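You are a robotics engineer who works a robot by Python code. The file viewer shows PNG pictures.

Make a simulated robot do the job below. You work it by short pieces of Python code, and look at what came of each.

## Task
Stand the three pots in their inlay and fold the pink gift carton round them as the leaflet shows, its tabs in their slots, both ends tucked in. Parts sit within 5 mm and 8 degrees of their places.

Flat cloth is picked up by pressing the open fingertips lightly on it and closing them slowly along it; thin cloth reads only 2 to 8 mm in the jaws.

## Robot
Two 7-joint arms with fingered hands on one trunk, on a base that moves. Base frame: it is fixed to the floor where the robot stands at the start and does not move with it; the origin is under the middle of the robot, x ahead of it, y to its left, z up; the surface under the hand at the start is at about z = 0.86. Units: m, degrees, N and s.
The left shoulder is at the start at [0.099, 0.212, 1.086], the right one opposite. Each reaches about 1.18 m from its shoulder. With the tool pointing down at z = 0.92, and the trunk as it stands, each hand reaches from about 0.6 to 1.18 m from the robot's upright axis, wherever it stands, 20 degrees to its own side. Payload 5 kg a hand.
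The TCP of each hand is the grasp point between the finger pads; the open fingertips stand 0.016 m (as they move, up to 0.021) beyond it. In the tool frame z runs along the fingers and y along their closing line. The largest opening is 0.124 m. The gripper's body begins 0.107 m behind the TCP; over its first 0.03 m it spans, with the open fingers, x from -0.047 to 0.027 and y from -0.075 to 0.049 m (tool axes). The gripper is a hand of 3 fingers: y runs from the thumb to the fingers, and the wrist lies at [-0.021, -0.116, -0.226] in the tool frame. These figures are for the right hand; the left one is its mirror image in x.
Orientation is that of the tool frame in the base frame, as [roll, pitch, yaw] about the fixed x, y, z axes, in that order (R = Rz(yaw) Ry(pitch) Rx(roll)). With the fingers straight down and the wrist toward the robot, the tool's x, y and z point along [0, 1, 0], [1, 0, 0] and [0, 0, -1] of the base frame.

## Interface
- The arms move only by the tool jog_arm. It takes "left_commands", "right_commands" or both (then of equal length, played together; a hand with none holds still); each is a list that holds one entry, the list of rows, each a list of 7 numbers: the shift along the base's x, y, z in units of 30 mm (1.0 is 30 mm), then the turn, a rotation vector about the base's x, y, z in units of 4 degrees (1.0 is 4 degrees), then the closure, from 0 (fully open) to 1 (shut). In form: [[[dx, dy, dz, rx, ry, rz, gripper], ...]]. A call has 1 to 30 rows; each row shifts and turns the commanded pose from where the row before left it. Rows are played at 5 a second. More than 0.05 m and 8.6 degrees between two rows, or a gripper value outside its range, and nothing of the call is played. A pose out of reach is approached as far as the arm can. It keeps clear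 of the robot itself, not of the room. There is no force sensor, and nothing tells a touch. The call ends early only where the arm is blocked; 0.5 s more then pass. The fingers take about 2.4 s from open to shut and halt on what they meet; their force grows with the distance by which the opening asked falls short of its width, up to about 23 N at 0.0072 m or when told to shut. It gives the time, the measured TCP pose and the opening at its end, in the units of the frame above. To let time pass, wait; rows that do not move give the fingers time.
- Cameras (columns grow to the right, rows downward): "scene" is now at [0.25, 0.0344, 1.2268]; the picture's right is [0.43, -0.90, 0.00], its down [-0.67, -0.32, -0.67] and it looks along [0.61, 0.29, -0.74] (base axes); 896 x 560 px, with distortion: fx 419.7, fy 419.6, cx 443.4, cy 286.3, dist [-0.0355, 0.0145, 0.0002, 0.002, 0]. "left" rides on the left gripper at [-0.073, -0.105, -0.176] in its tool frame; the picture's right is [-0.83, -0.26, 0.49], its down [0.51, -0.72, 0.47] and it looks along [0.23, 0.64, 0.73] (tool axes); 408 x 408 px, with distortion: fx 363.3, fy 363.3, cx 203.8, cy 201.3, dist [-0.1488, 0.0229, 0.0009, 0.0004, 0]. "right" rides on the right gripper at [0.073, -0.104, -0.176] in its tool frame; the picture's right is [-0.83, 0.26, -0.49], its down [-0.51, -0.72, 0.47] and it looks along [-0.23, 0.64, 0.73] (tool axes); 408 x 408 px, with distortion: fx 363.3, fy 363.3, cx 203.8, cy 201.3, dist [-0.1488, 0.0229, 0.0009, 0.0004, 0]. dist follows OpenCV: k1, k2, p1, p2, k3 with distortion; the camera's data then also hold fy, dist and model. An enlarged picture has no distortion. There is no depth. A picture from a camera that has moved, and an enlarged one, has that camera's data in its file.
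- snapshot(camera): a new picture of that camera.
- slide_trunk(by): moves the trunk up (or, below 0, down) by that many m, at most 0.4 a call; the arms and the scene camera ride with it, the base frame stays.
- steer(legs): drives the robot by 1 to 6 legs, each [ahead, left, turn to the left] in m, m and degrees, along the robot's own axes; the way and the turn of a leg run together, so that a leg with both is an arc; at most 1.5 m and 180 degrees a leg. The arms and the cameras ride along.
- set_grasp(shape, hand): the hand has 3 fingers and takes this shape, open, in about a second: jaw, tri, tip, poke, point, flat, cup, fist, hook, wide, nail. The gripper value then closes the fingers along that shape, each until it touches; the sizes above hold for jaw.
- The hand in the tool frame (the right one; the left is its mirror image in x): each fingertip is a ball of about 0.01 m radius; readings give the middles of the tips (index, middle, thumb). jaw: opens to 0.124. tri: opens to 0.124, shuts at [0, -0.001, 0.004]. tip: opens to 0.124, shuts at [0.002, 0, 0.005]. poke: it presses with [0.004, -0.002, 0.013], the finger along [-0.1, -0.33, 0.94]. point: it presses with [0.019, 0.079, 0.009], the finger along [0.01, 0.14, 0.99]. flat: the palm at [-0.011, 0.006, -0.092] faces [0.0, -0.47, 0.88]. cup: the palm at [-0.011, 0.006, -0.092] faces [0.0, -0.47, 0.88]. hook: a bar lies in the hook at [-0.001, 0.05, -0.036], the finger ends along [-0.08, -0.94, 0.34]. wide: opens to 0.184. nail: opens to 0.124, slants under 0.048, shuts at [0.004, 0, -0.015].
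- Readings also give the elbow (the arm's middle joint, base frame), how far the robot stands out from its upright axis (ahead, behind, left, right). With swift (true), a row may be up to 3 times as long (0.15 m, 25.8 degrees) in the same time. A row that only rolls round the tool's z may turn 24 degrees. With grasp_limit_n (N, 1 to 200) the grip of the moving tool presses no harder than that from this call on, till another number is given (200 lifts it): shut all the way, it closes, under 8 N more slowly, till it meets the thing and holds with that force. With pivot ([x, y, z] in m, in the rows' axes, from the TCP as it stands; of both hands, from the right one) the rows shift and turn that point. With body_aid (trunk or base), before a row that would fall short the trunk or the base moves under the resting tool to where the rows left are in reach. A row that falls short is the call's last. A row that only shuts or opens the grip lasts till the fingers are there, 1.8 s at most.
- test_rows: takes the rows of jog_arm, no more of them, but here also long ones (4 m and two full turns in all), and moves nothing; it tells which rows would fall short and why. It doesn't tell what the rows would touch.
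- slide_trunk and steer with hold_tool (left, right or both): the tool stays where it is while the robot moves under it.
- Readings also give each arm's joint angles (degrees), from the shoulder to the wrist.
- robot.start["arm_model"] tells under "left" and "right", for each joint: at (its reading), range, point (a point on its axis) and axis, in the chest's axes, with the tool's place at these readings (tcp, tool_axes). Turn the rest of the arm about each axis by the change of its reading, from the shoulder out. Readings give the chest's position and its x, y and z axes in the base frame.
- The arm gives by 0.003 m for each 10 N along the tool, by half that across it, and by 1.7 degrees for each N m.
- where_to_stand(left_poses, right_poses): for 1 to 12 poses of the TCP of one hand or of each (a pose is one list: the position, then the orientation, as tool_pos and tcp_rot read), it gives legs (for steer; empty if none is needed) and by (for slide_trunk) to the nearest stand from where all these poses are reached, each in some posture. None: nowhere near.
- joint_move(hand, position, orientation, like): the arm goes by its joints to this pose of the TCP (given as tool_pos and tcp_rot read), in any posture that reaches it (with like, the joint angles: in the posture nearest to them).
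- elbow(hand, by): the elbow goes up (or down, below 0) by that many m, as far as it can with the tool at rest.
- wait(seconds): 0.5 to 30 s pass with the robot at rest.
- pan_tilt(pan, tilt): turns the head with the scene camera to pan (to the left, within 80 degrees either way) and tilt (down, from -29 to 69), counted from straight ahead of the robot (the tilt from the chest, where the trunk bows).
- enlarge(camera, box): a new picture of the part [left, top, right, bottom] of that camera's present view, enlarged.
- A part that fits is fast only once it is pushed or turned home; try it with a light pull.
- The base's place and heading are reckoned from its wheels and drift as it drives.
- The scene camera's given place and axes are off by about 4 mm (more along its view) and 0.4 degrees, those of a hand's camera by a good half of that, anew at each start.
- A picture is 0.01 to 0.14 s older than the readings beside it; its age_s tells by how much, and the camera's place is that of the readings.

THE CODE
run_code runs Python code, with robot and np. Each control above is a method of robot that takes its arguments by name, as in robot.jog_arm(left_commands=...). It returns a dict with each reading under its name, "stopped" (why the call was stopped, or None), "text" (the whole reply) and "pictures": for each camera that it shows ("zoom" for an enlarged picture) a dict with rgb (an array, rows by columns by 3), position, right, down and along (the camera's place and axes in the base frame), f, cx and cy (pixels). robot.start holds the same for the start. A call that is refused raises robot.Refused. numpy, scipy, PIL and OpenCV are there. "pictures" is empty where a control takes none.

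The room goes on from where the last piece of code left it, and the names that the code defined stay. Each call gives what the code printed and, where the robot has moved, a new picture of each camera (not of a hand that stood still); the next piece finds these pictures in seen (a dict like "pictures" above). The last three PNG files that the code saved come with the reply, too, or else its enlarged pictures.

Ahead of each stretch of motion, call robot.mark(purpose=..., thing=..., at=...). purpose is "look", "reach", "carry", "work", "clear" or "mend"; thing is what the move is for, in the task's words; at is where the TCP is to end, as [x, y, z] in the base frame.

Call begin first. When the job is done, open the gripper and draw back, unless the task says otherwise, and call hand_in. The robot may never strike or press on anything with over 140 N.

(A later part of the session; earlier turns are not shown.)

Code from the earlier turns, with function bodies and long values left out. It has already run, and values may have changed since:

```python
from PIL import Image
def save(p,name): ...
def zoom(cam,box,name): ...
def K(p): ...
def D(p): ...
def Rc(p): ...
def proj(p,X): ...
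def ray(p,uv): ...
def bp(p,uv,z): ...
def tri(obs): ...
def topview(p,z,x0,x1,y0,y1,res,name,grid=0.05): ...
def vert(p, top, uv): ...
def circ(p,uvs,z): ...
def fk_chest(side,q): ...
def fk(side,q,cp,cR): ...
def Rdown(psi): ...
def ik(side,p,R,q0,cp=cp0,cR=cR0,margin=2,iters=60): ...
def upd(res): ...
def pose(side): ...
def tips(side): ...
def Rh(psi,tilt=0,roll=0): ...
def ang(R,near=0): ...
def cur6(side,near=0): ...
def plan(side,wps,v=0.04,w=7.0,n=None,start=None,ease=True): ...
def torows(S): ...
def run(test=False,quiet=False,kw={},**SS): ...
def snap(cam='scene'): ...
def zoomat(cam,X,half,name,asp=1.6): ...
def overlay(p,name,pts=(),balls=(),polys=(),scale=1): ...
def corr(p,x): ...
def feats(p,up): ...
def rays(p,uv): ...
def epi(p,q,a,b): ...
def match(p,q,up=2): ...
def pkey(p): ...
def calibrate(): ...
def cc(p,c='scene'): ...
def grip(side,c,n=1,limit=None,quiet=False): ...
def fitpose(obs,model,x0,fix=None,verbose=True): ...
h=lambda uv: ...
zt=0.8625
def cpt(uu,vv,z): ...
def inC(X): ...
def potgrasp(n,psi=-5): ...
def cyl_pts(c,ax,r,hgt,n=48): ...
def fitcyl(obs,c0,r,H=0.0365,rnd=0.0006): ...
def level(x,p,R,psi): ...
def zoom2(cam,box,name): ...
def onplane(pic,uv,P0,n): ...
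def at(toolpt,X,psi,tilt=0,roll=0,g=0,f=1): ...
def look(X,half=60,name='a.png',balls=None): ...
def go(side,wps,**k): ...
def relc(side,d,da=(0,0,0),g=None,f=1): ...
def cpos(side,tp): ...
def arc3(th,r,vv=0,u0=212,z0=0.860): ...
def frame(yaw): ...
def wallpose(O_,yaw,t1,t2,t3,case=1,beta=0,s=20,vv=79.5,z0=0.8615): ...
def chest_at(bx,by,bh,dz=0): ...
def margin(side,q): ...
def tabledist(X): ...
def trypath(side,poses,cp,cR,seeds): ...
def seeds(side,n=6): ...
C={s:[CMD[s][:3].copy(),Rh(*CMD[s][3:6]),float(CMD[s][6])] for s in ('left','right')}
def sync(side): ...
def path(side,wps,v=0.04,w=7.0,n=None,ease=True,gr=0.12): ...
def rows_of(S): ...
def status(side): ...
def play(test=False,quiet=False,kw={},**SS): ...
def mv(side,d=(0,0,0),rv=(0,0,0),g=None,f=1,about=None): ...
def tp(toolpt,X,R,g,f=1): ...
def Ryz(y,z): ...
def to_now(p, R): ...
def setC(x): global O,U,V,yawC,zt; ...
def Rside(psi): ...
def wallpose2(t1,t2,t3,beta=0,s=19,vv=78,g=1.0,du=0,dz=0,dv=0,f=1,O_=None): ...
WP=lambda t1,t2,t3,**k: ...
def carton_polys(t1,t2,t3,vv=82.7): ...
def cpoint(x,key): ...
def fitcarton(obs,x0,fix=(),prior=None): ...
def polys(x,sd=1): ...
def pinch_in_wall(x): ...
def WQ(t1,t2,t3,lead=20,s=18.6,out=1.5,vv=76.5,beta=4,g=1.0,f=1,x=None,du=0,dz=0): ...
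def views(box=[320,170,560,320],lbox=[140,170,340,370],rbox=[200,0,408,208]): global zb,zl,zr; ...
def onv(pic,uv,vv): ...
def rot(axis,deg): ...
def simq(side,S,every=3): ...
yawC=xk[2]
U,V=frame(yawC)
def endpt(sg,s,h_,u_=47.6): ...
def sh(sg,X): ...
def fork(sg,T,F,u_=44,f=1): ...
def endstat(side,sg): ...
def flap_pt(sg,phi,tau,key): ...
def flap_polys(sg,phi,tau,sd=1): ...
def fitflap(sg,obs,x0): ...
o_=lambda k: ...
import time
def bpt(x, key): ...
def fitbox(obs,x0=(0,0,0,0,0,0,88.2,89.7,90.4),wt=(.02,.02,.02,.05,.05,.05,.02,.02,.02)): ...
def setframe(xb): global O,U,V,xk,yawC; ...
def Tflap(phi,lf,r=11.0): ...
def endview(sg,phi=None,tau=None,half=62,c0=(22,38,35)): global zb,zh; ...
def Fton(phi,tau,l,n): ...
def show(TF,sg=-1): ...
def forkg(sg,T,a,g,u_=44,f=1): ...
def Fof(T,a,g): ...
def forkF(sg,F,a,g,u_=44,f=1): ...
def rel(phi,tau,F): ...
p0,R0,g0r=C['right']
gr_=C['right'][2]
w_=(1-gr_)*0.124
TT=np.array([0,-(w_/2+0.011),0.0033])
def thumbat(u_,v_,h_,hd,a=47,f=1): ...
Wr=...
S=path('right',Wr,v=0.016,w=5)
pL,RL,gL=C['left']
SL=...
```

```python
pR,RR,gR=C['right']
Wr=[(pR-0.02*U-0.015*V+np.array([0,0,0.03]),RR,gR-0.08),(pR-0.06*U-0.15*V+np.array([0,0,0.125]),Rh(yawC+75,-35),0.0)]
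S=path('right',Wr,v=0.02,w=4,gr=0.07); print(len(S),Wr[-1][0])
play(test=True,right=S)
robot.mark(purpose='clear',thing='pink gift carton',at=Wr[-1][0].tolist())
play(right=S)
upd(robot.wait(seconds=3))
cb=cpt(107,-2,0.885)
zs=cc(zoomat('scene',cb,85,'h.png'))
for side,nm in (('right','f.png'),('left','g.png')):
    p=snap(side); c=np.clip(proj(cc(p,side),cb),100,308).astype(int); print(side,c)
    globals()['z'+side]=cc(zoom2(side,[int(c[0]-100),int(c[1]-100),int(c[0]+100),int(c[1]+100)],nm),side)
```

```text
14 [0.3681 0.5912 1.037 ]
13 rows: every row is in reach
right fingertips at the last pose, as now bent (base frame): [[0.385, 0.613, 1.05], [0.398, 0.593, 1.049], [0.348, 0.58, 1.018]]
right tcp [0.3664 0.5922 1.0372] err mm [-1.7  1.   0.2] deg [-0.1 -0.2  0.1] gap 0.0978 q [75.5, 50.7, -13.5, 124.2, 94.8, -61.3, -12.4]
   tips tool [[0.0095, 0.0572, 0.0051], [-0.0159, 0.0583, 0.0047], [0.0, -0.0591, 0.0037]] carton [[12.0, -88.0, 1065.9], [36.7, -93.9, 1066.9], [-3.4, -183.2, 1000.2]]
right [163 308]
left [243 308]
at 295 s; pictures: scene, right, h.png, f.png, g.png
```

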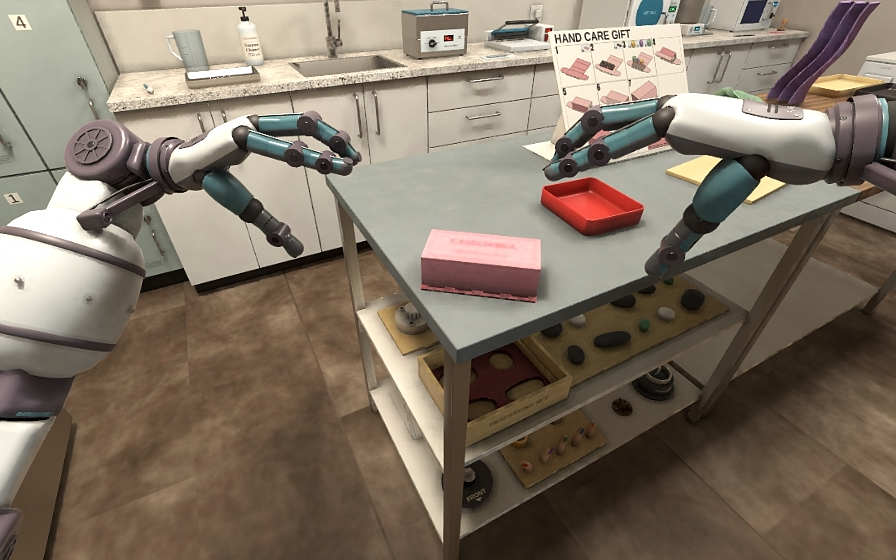

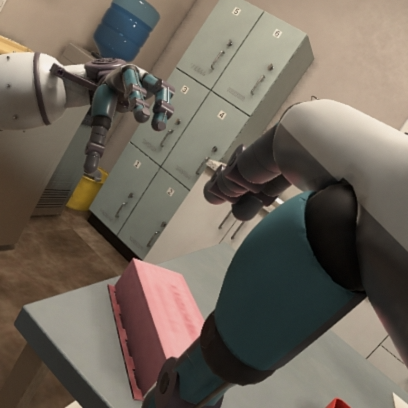

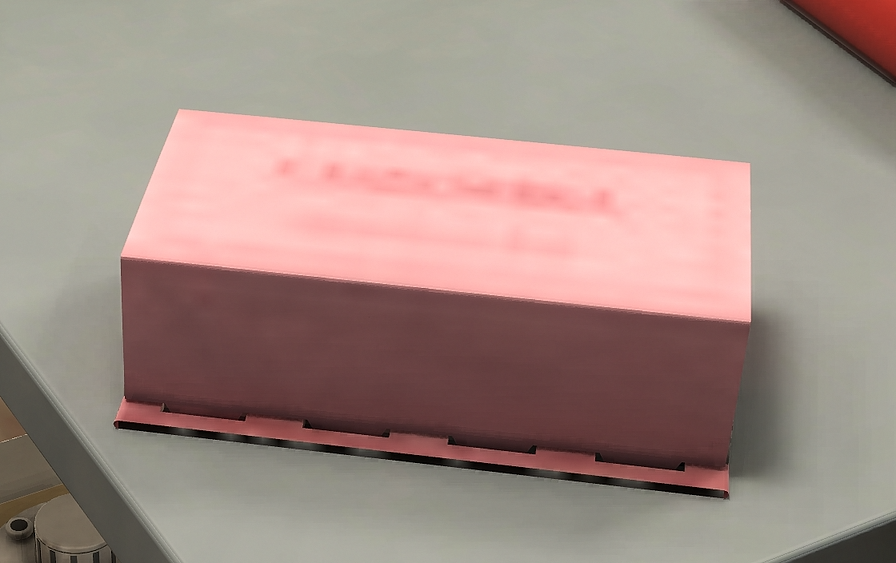

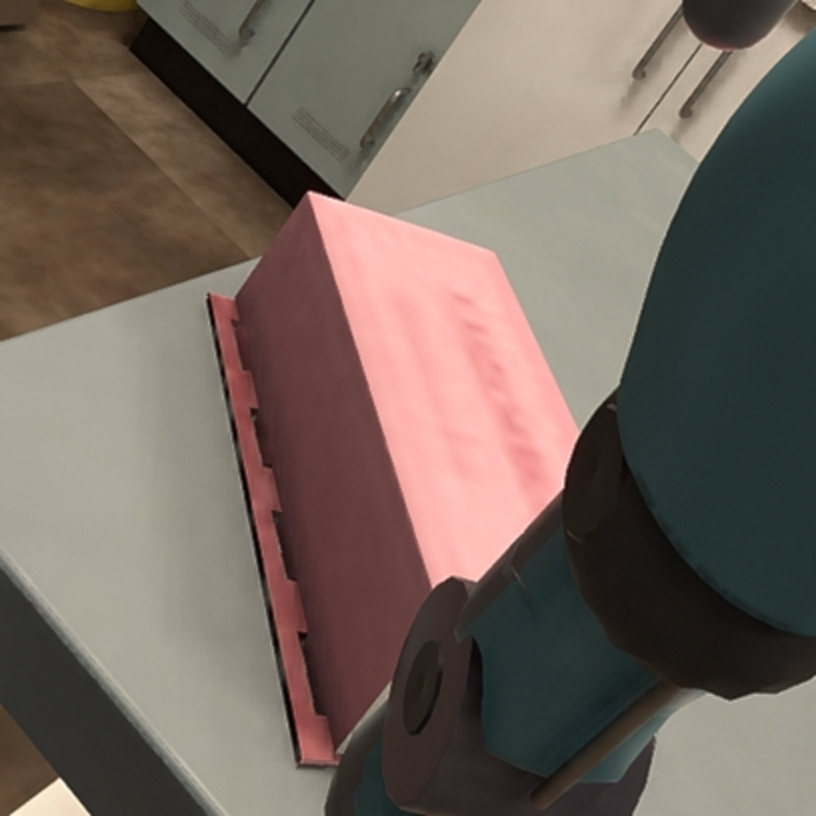

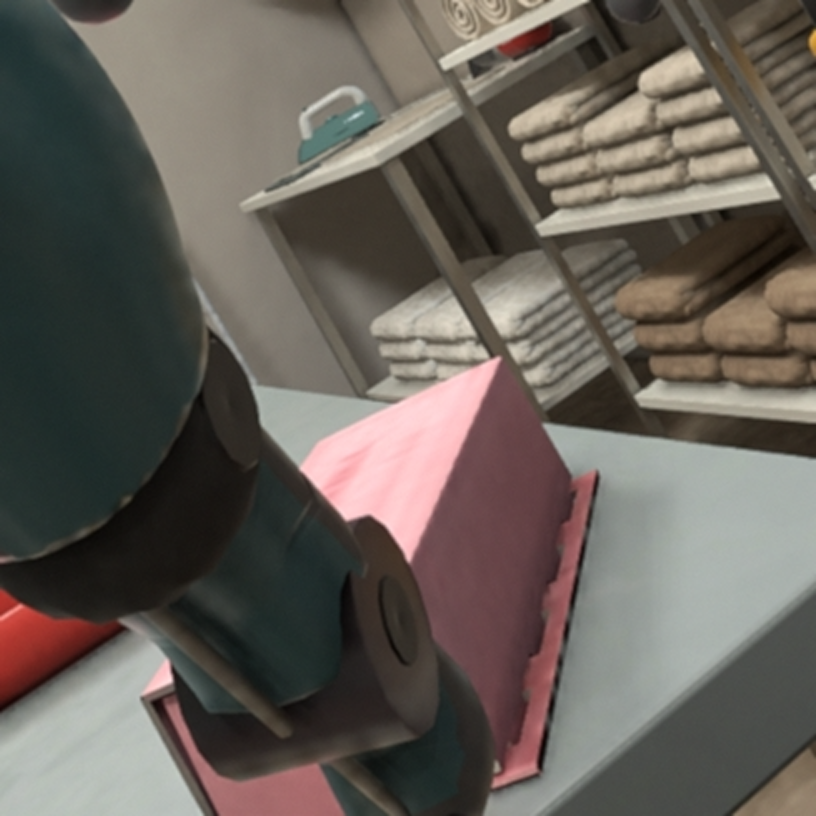

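```python
obs=[(zs,'lipL',(115,420)),(zs,'lipR',(729,490)),(zs,(2,77,83,-1),(121,257)),(zs,(2,77,-83,-1),(750,322)),(zs,(2,0,83,-1),(180,110)),(zs,(2,0,-83,-1),(750,163)),(zs,(3,47,83,-1),(125,399)),(zs,(3,47,-83,-1),(727,465)),
(zright,'lipL',h((210,293))),(zright,'lipR',h((300,763))),(zright,(2,77,83,-1),h((309,192))),(zright,(2,0,83,-1),h((497,253))),
(zleft,'lipR',h((598,471))),(zleft,'lipL',h((540,769))),(zleft,(2,77,-83,-1),h((500,358))),(zleft,(2,0,83,-1),h((142,697)))]
xb=fitbox(obs,x0=(58,-2,0,0,0,3,89.5,91,91.8))
before=np.asarray(zs['rgb']).astype(float)
upd(robot.wait(seconds=10))
z_=zoomat('scene',cb,85,'h.png'); print('mean change',np.abs(np.asarray(z_['rgb']).astype(float)-before).mean().round(2))
zoomat('scene',bpt(xb,(0,9,42,1)),36,'f.png'); zoomat('scene',bpt(xb,(0,9,-45,1)),38,'g.png'); None
```

```text
du,dv,dz [61.   1.8 -0.4] rU,rV,rZ [ 0.12 -0.4   5.01] angles [87.8 92.4 91.9] wall bottom u 12.6 above base top -0.3 res [0.6 0.9 0.6 0.7 0.8 0.6 0.4 0.4 0.7 0.7 0.8 1.3 0.3 0.8 0.1 0.4]
mean change 0.82
at 305 s; pictures: scene, h.png, f.png, g.png
```

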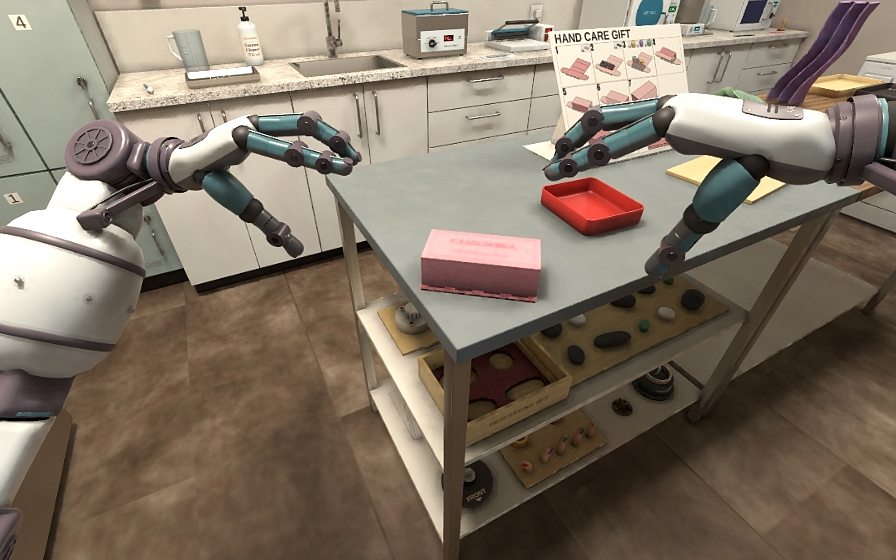

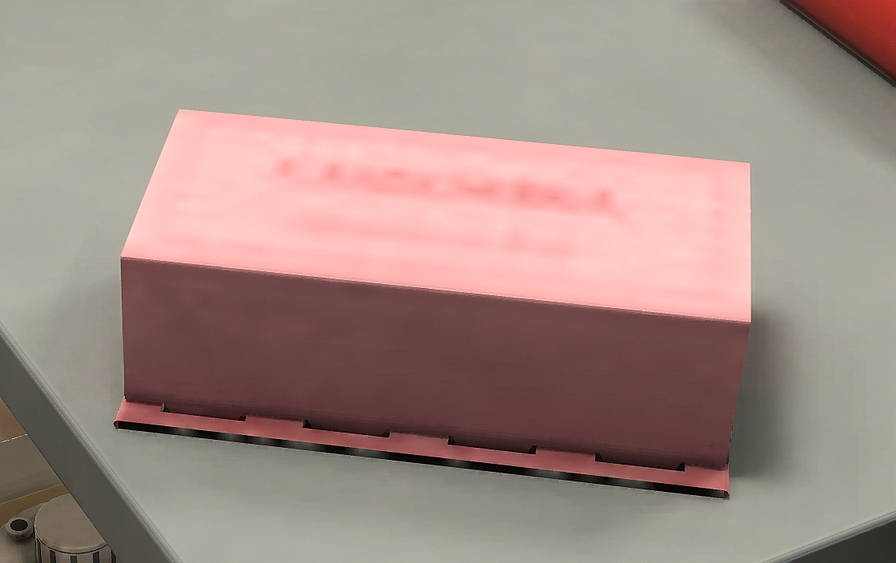

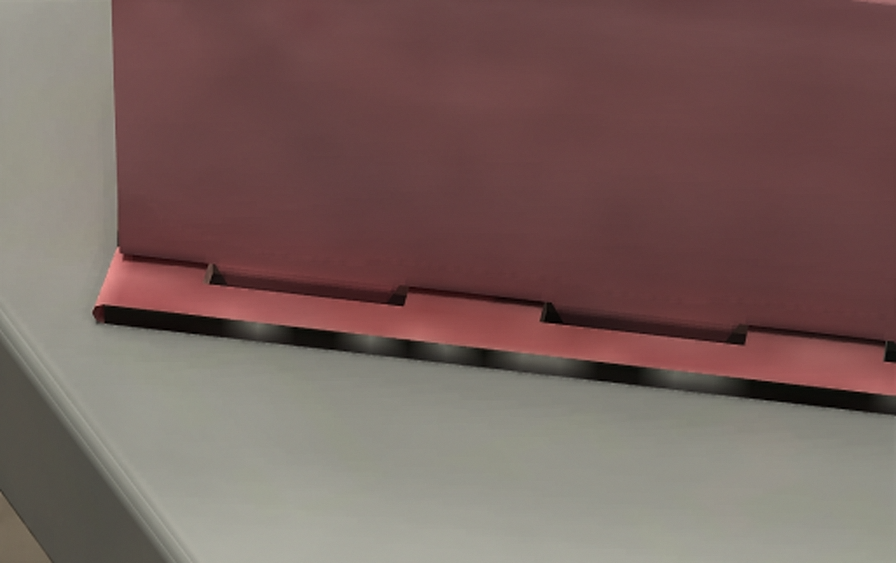

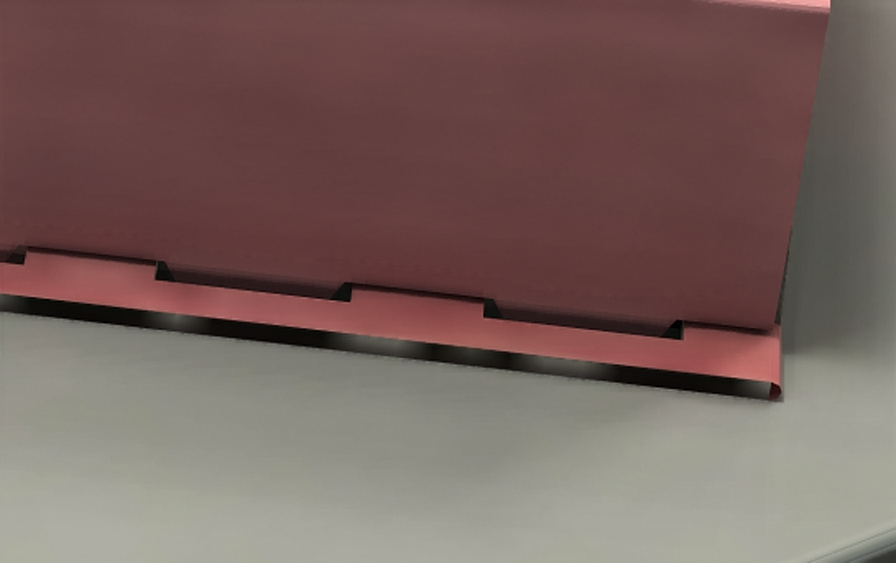

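Request:
hand_in()

```text
Handed in.
```

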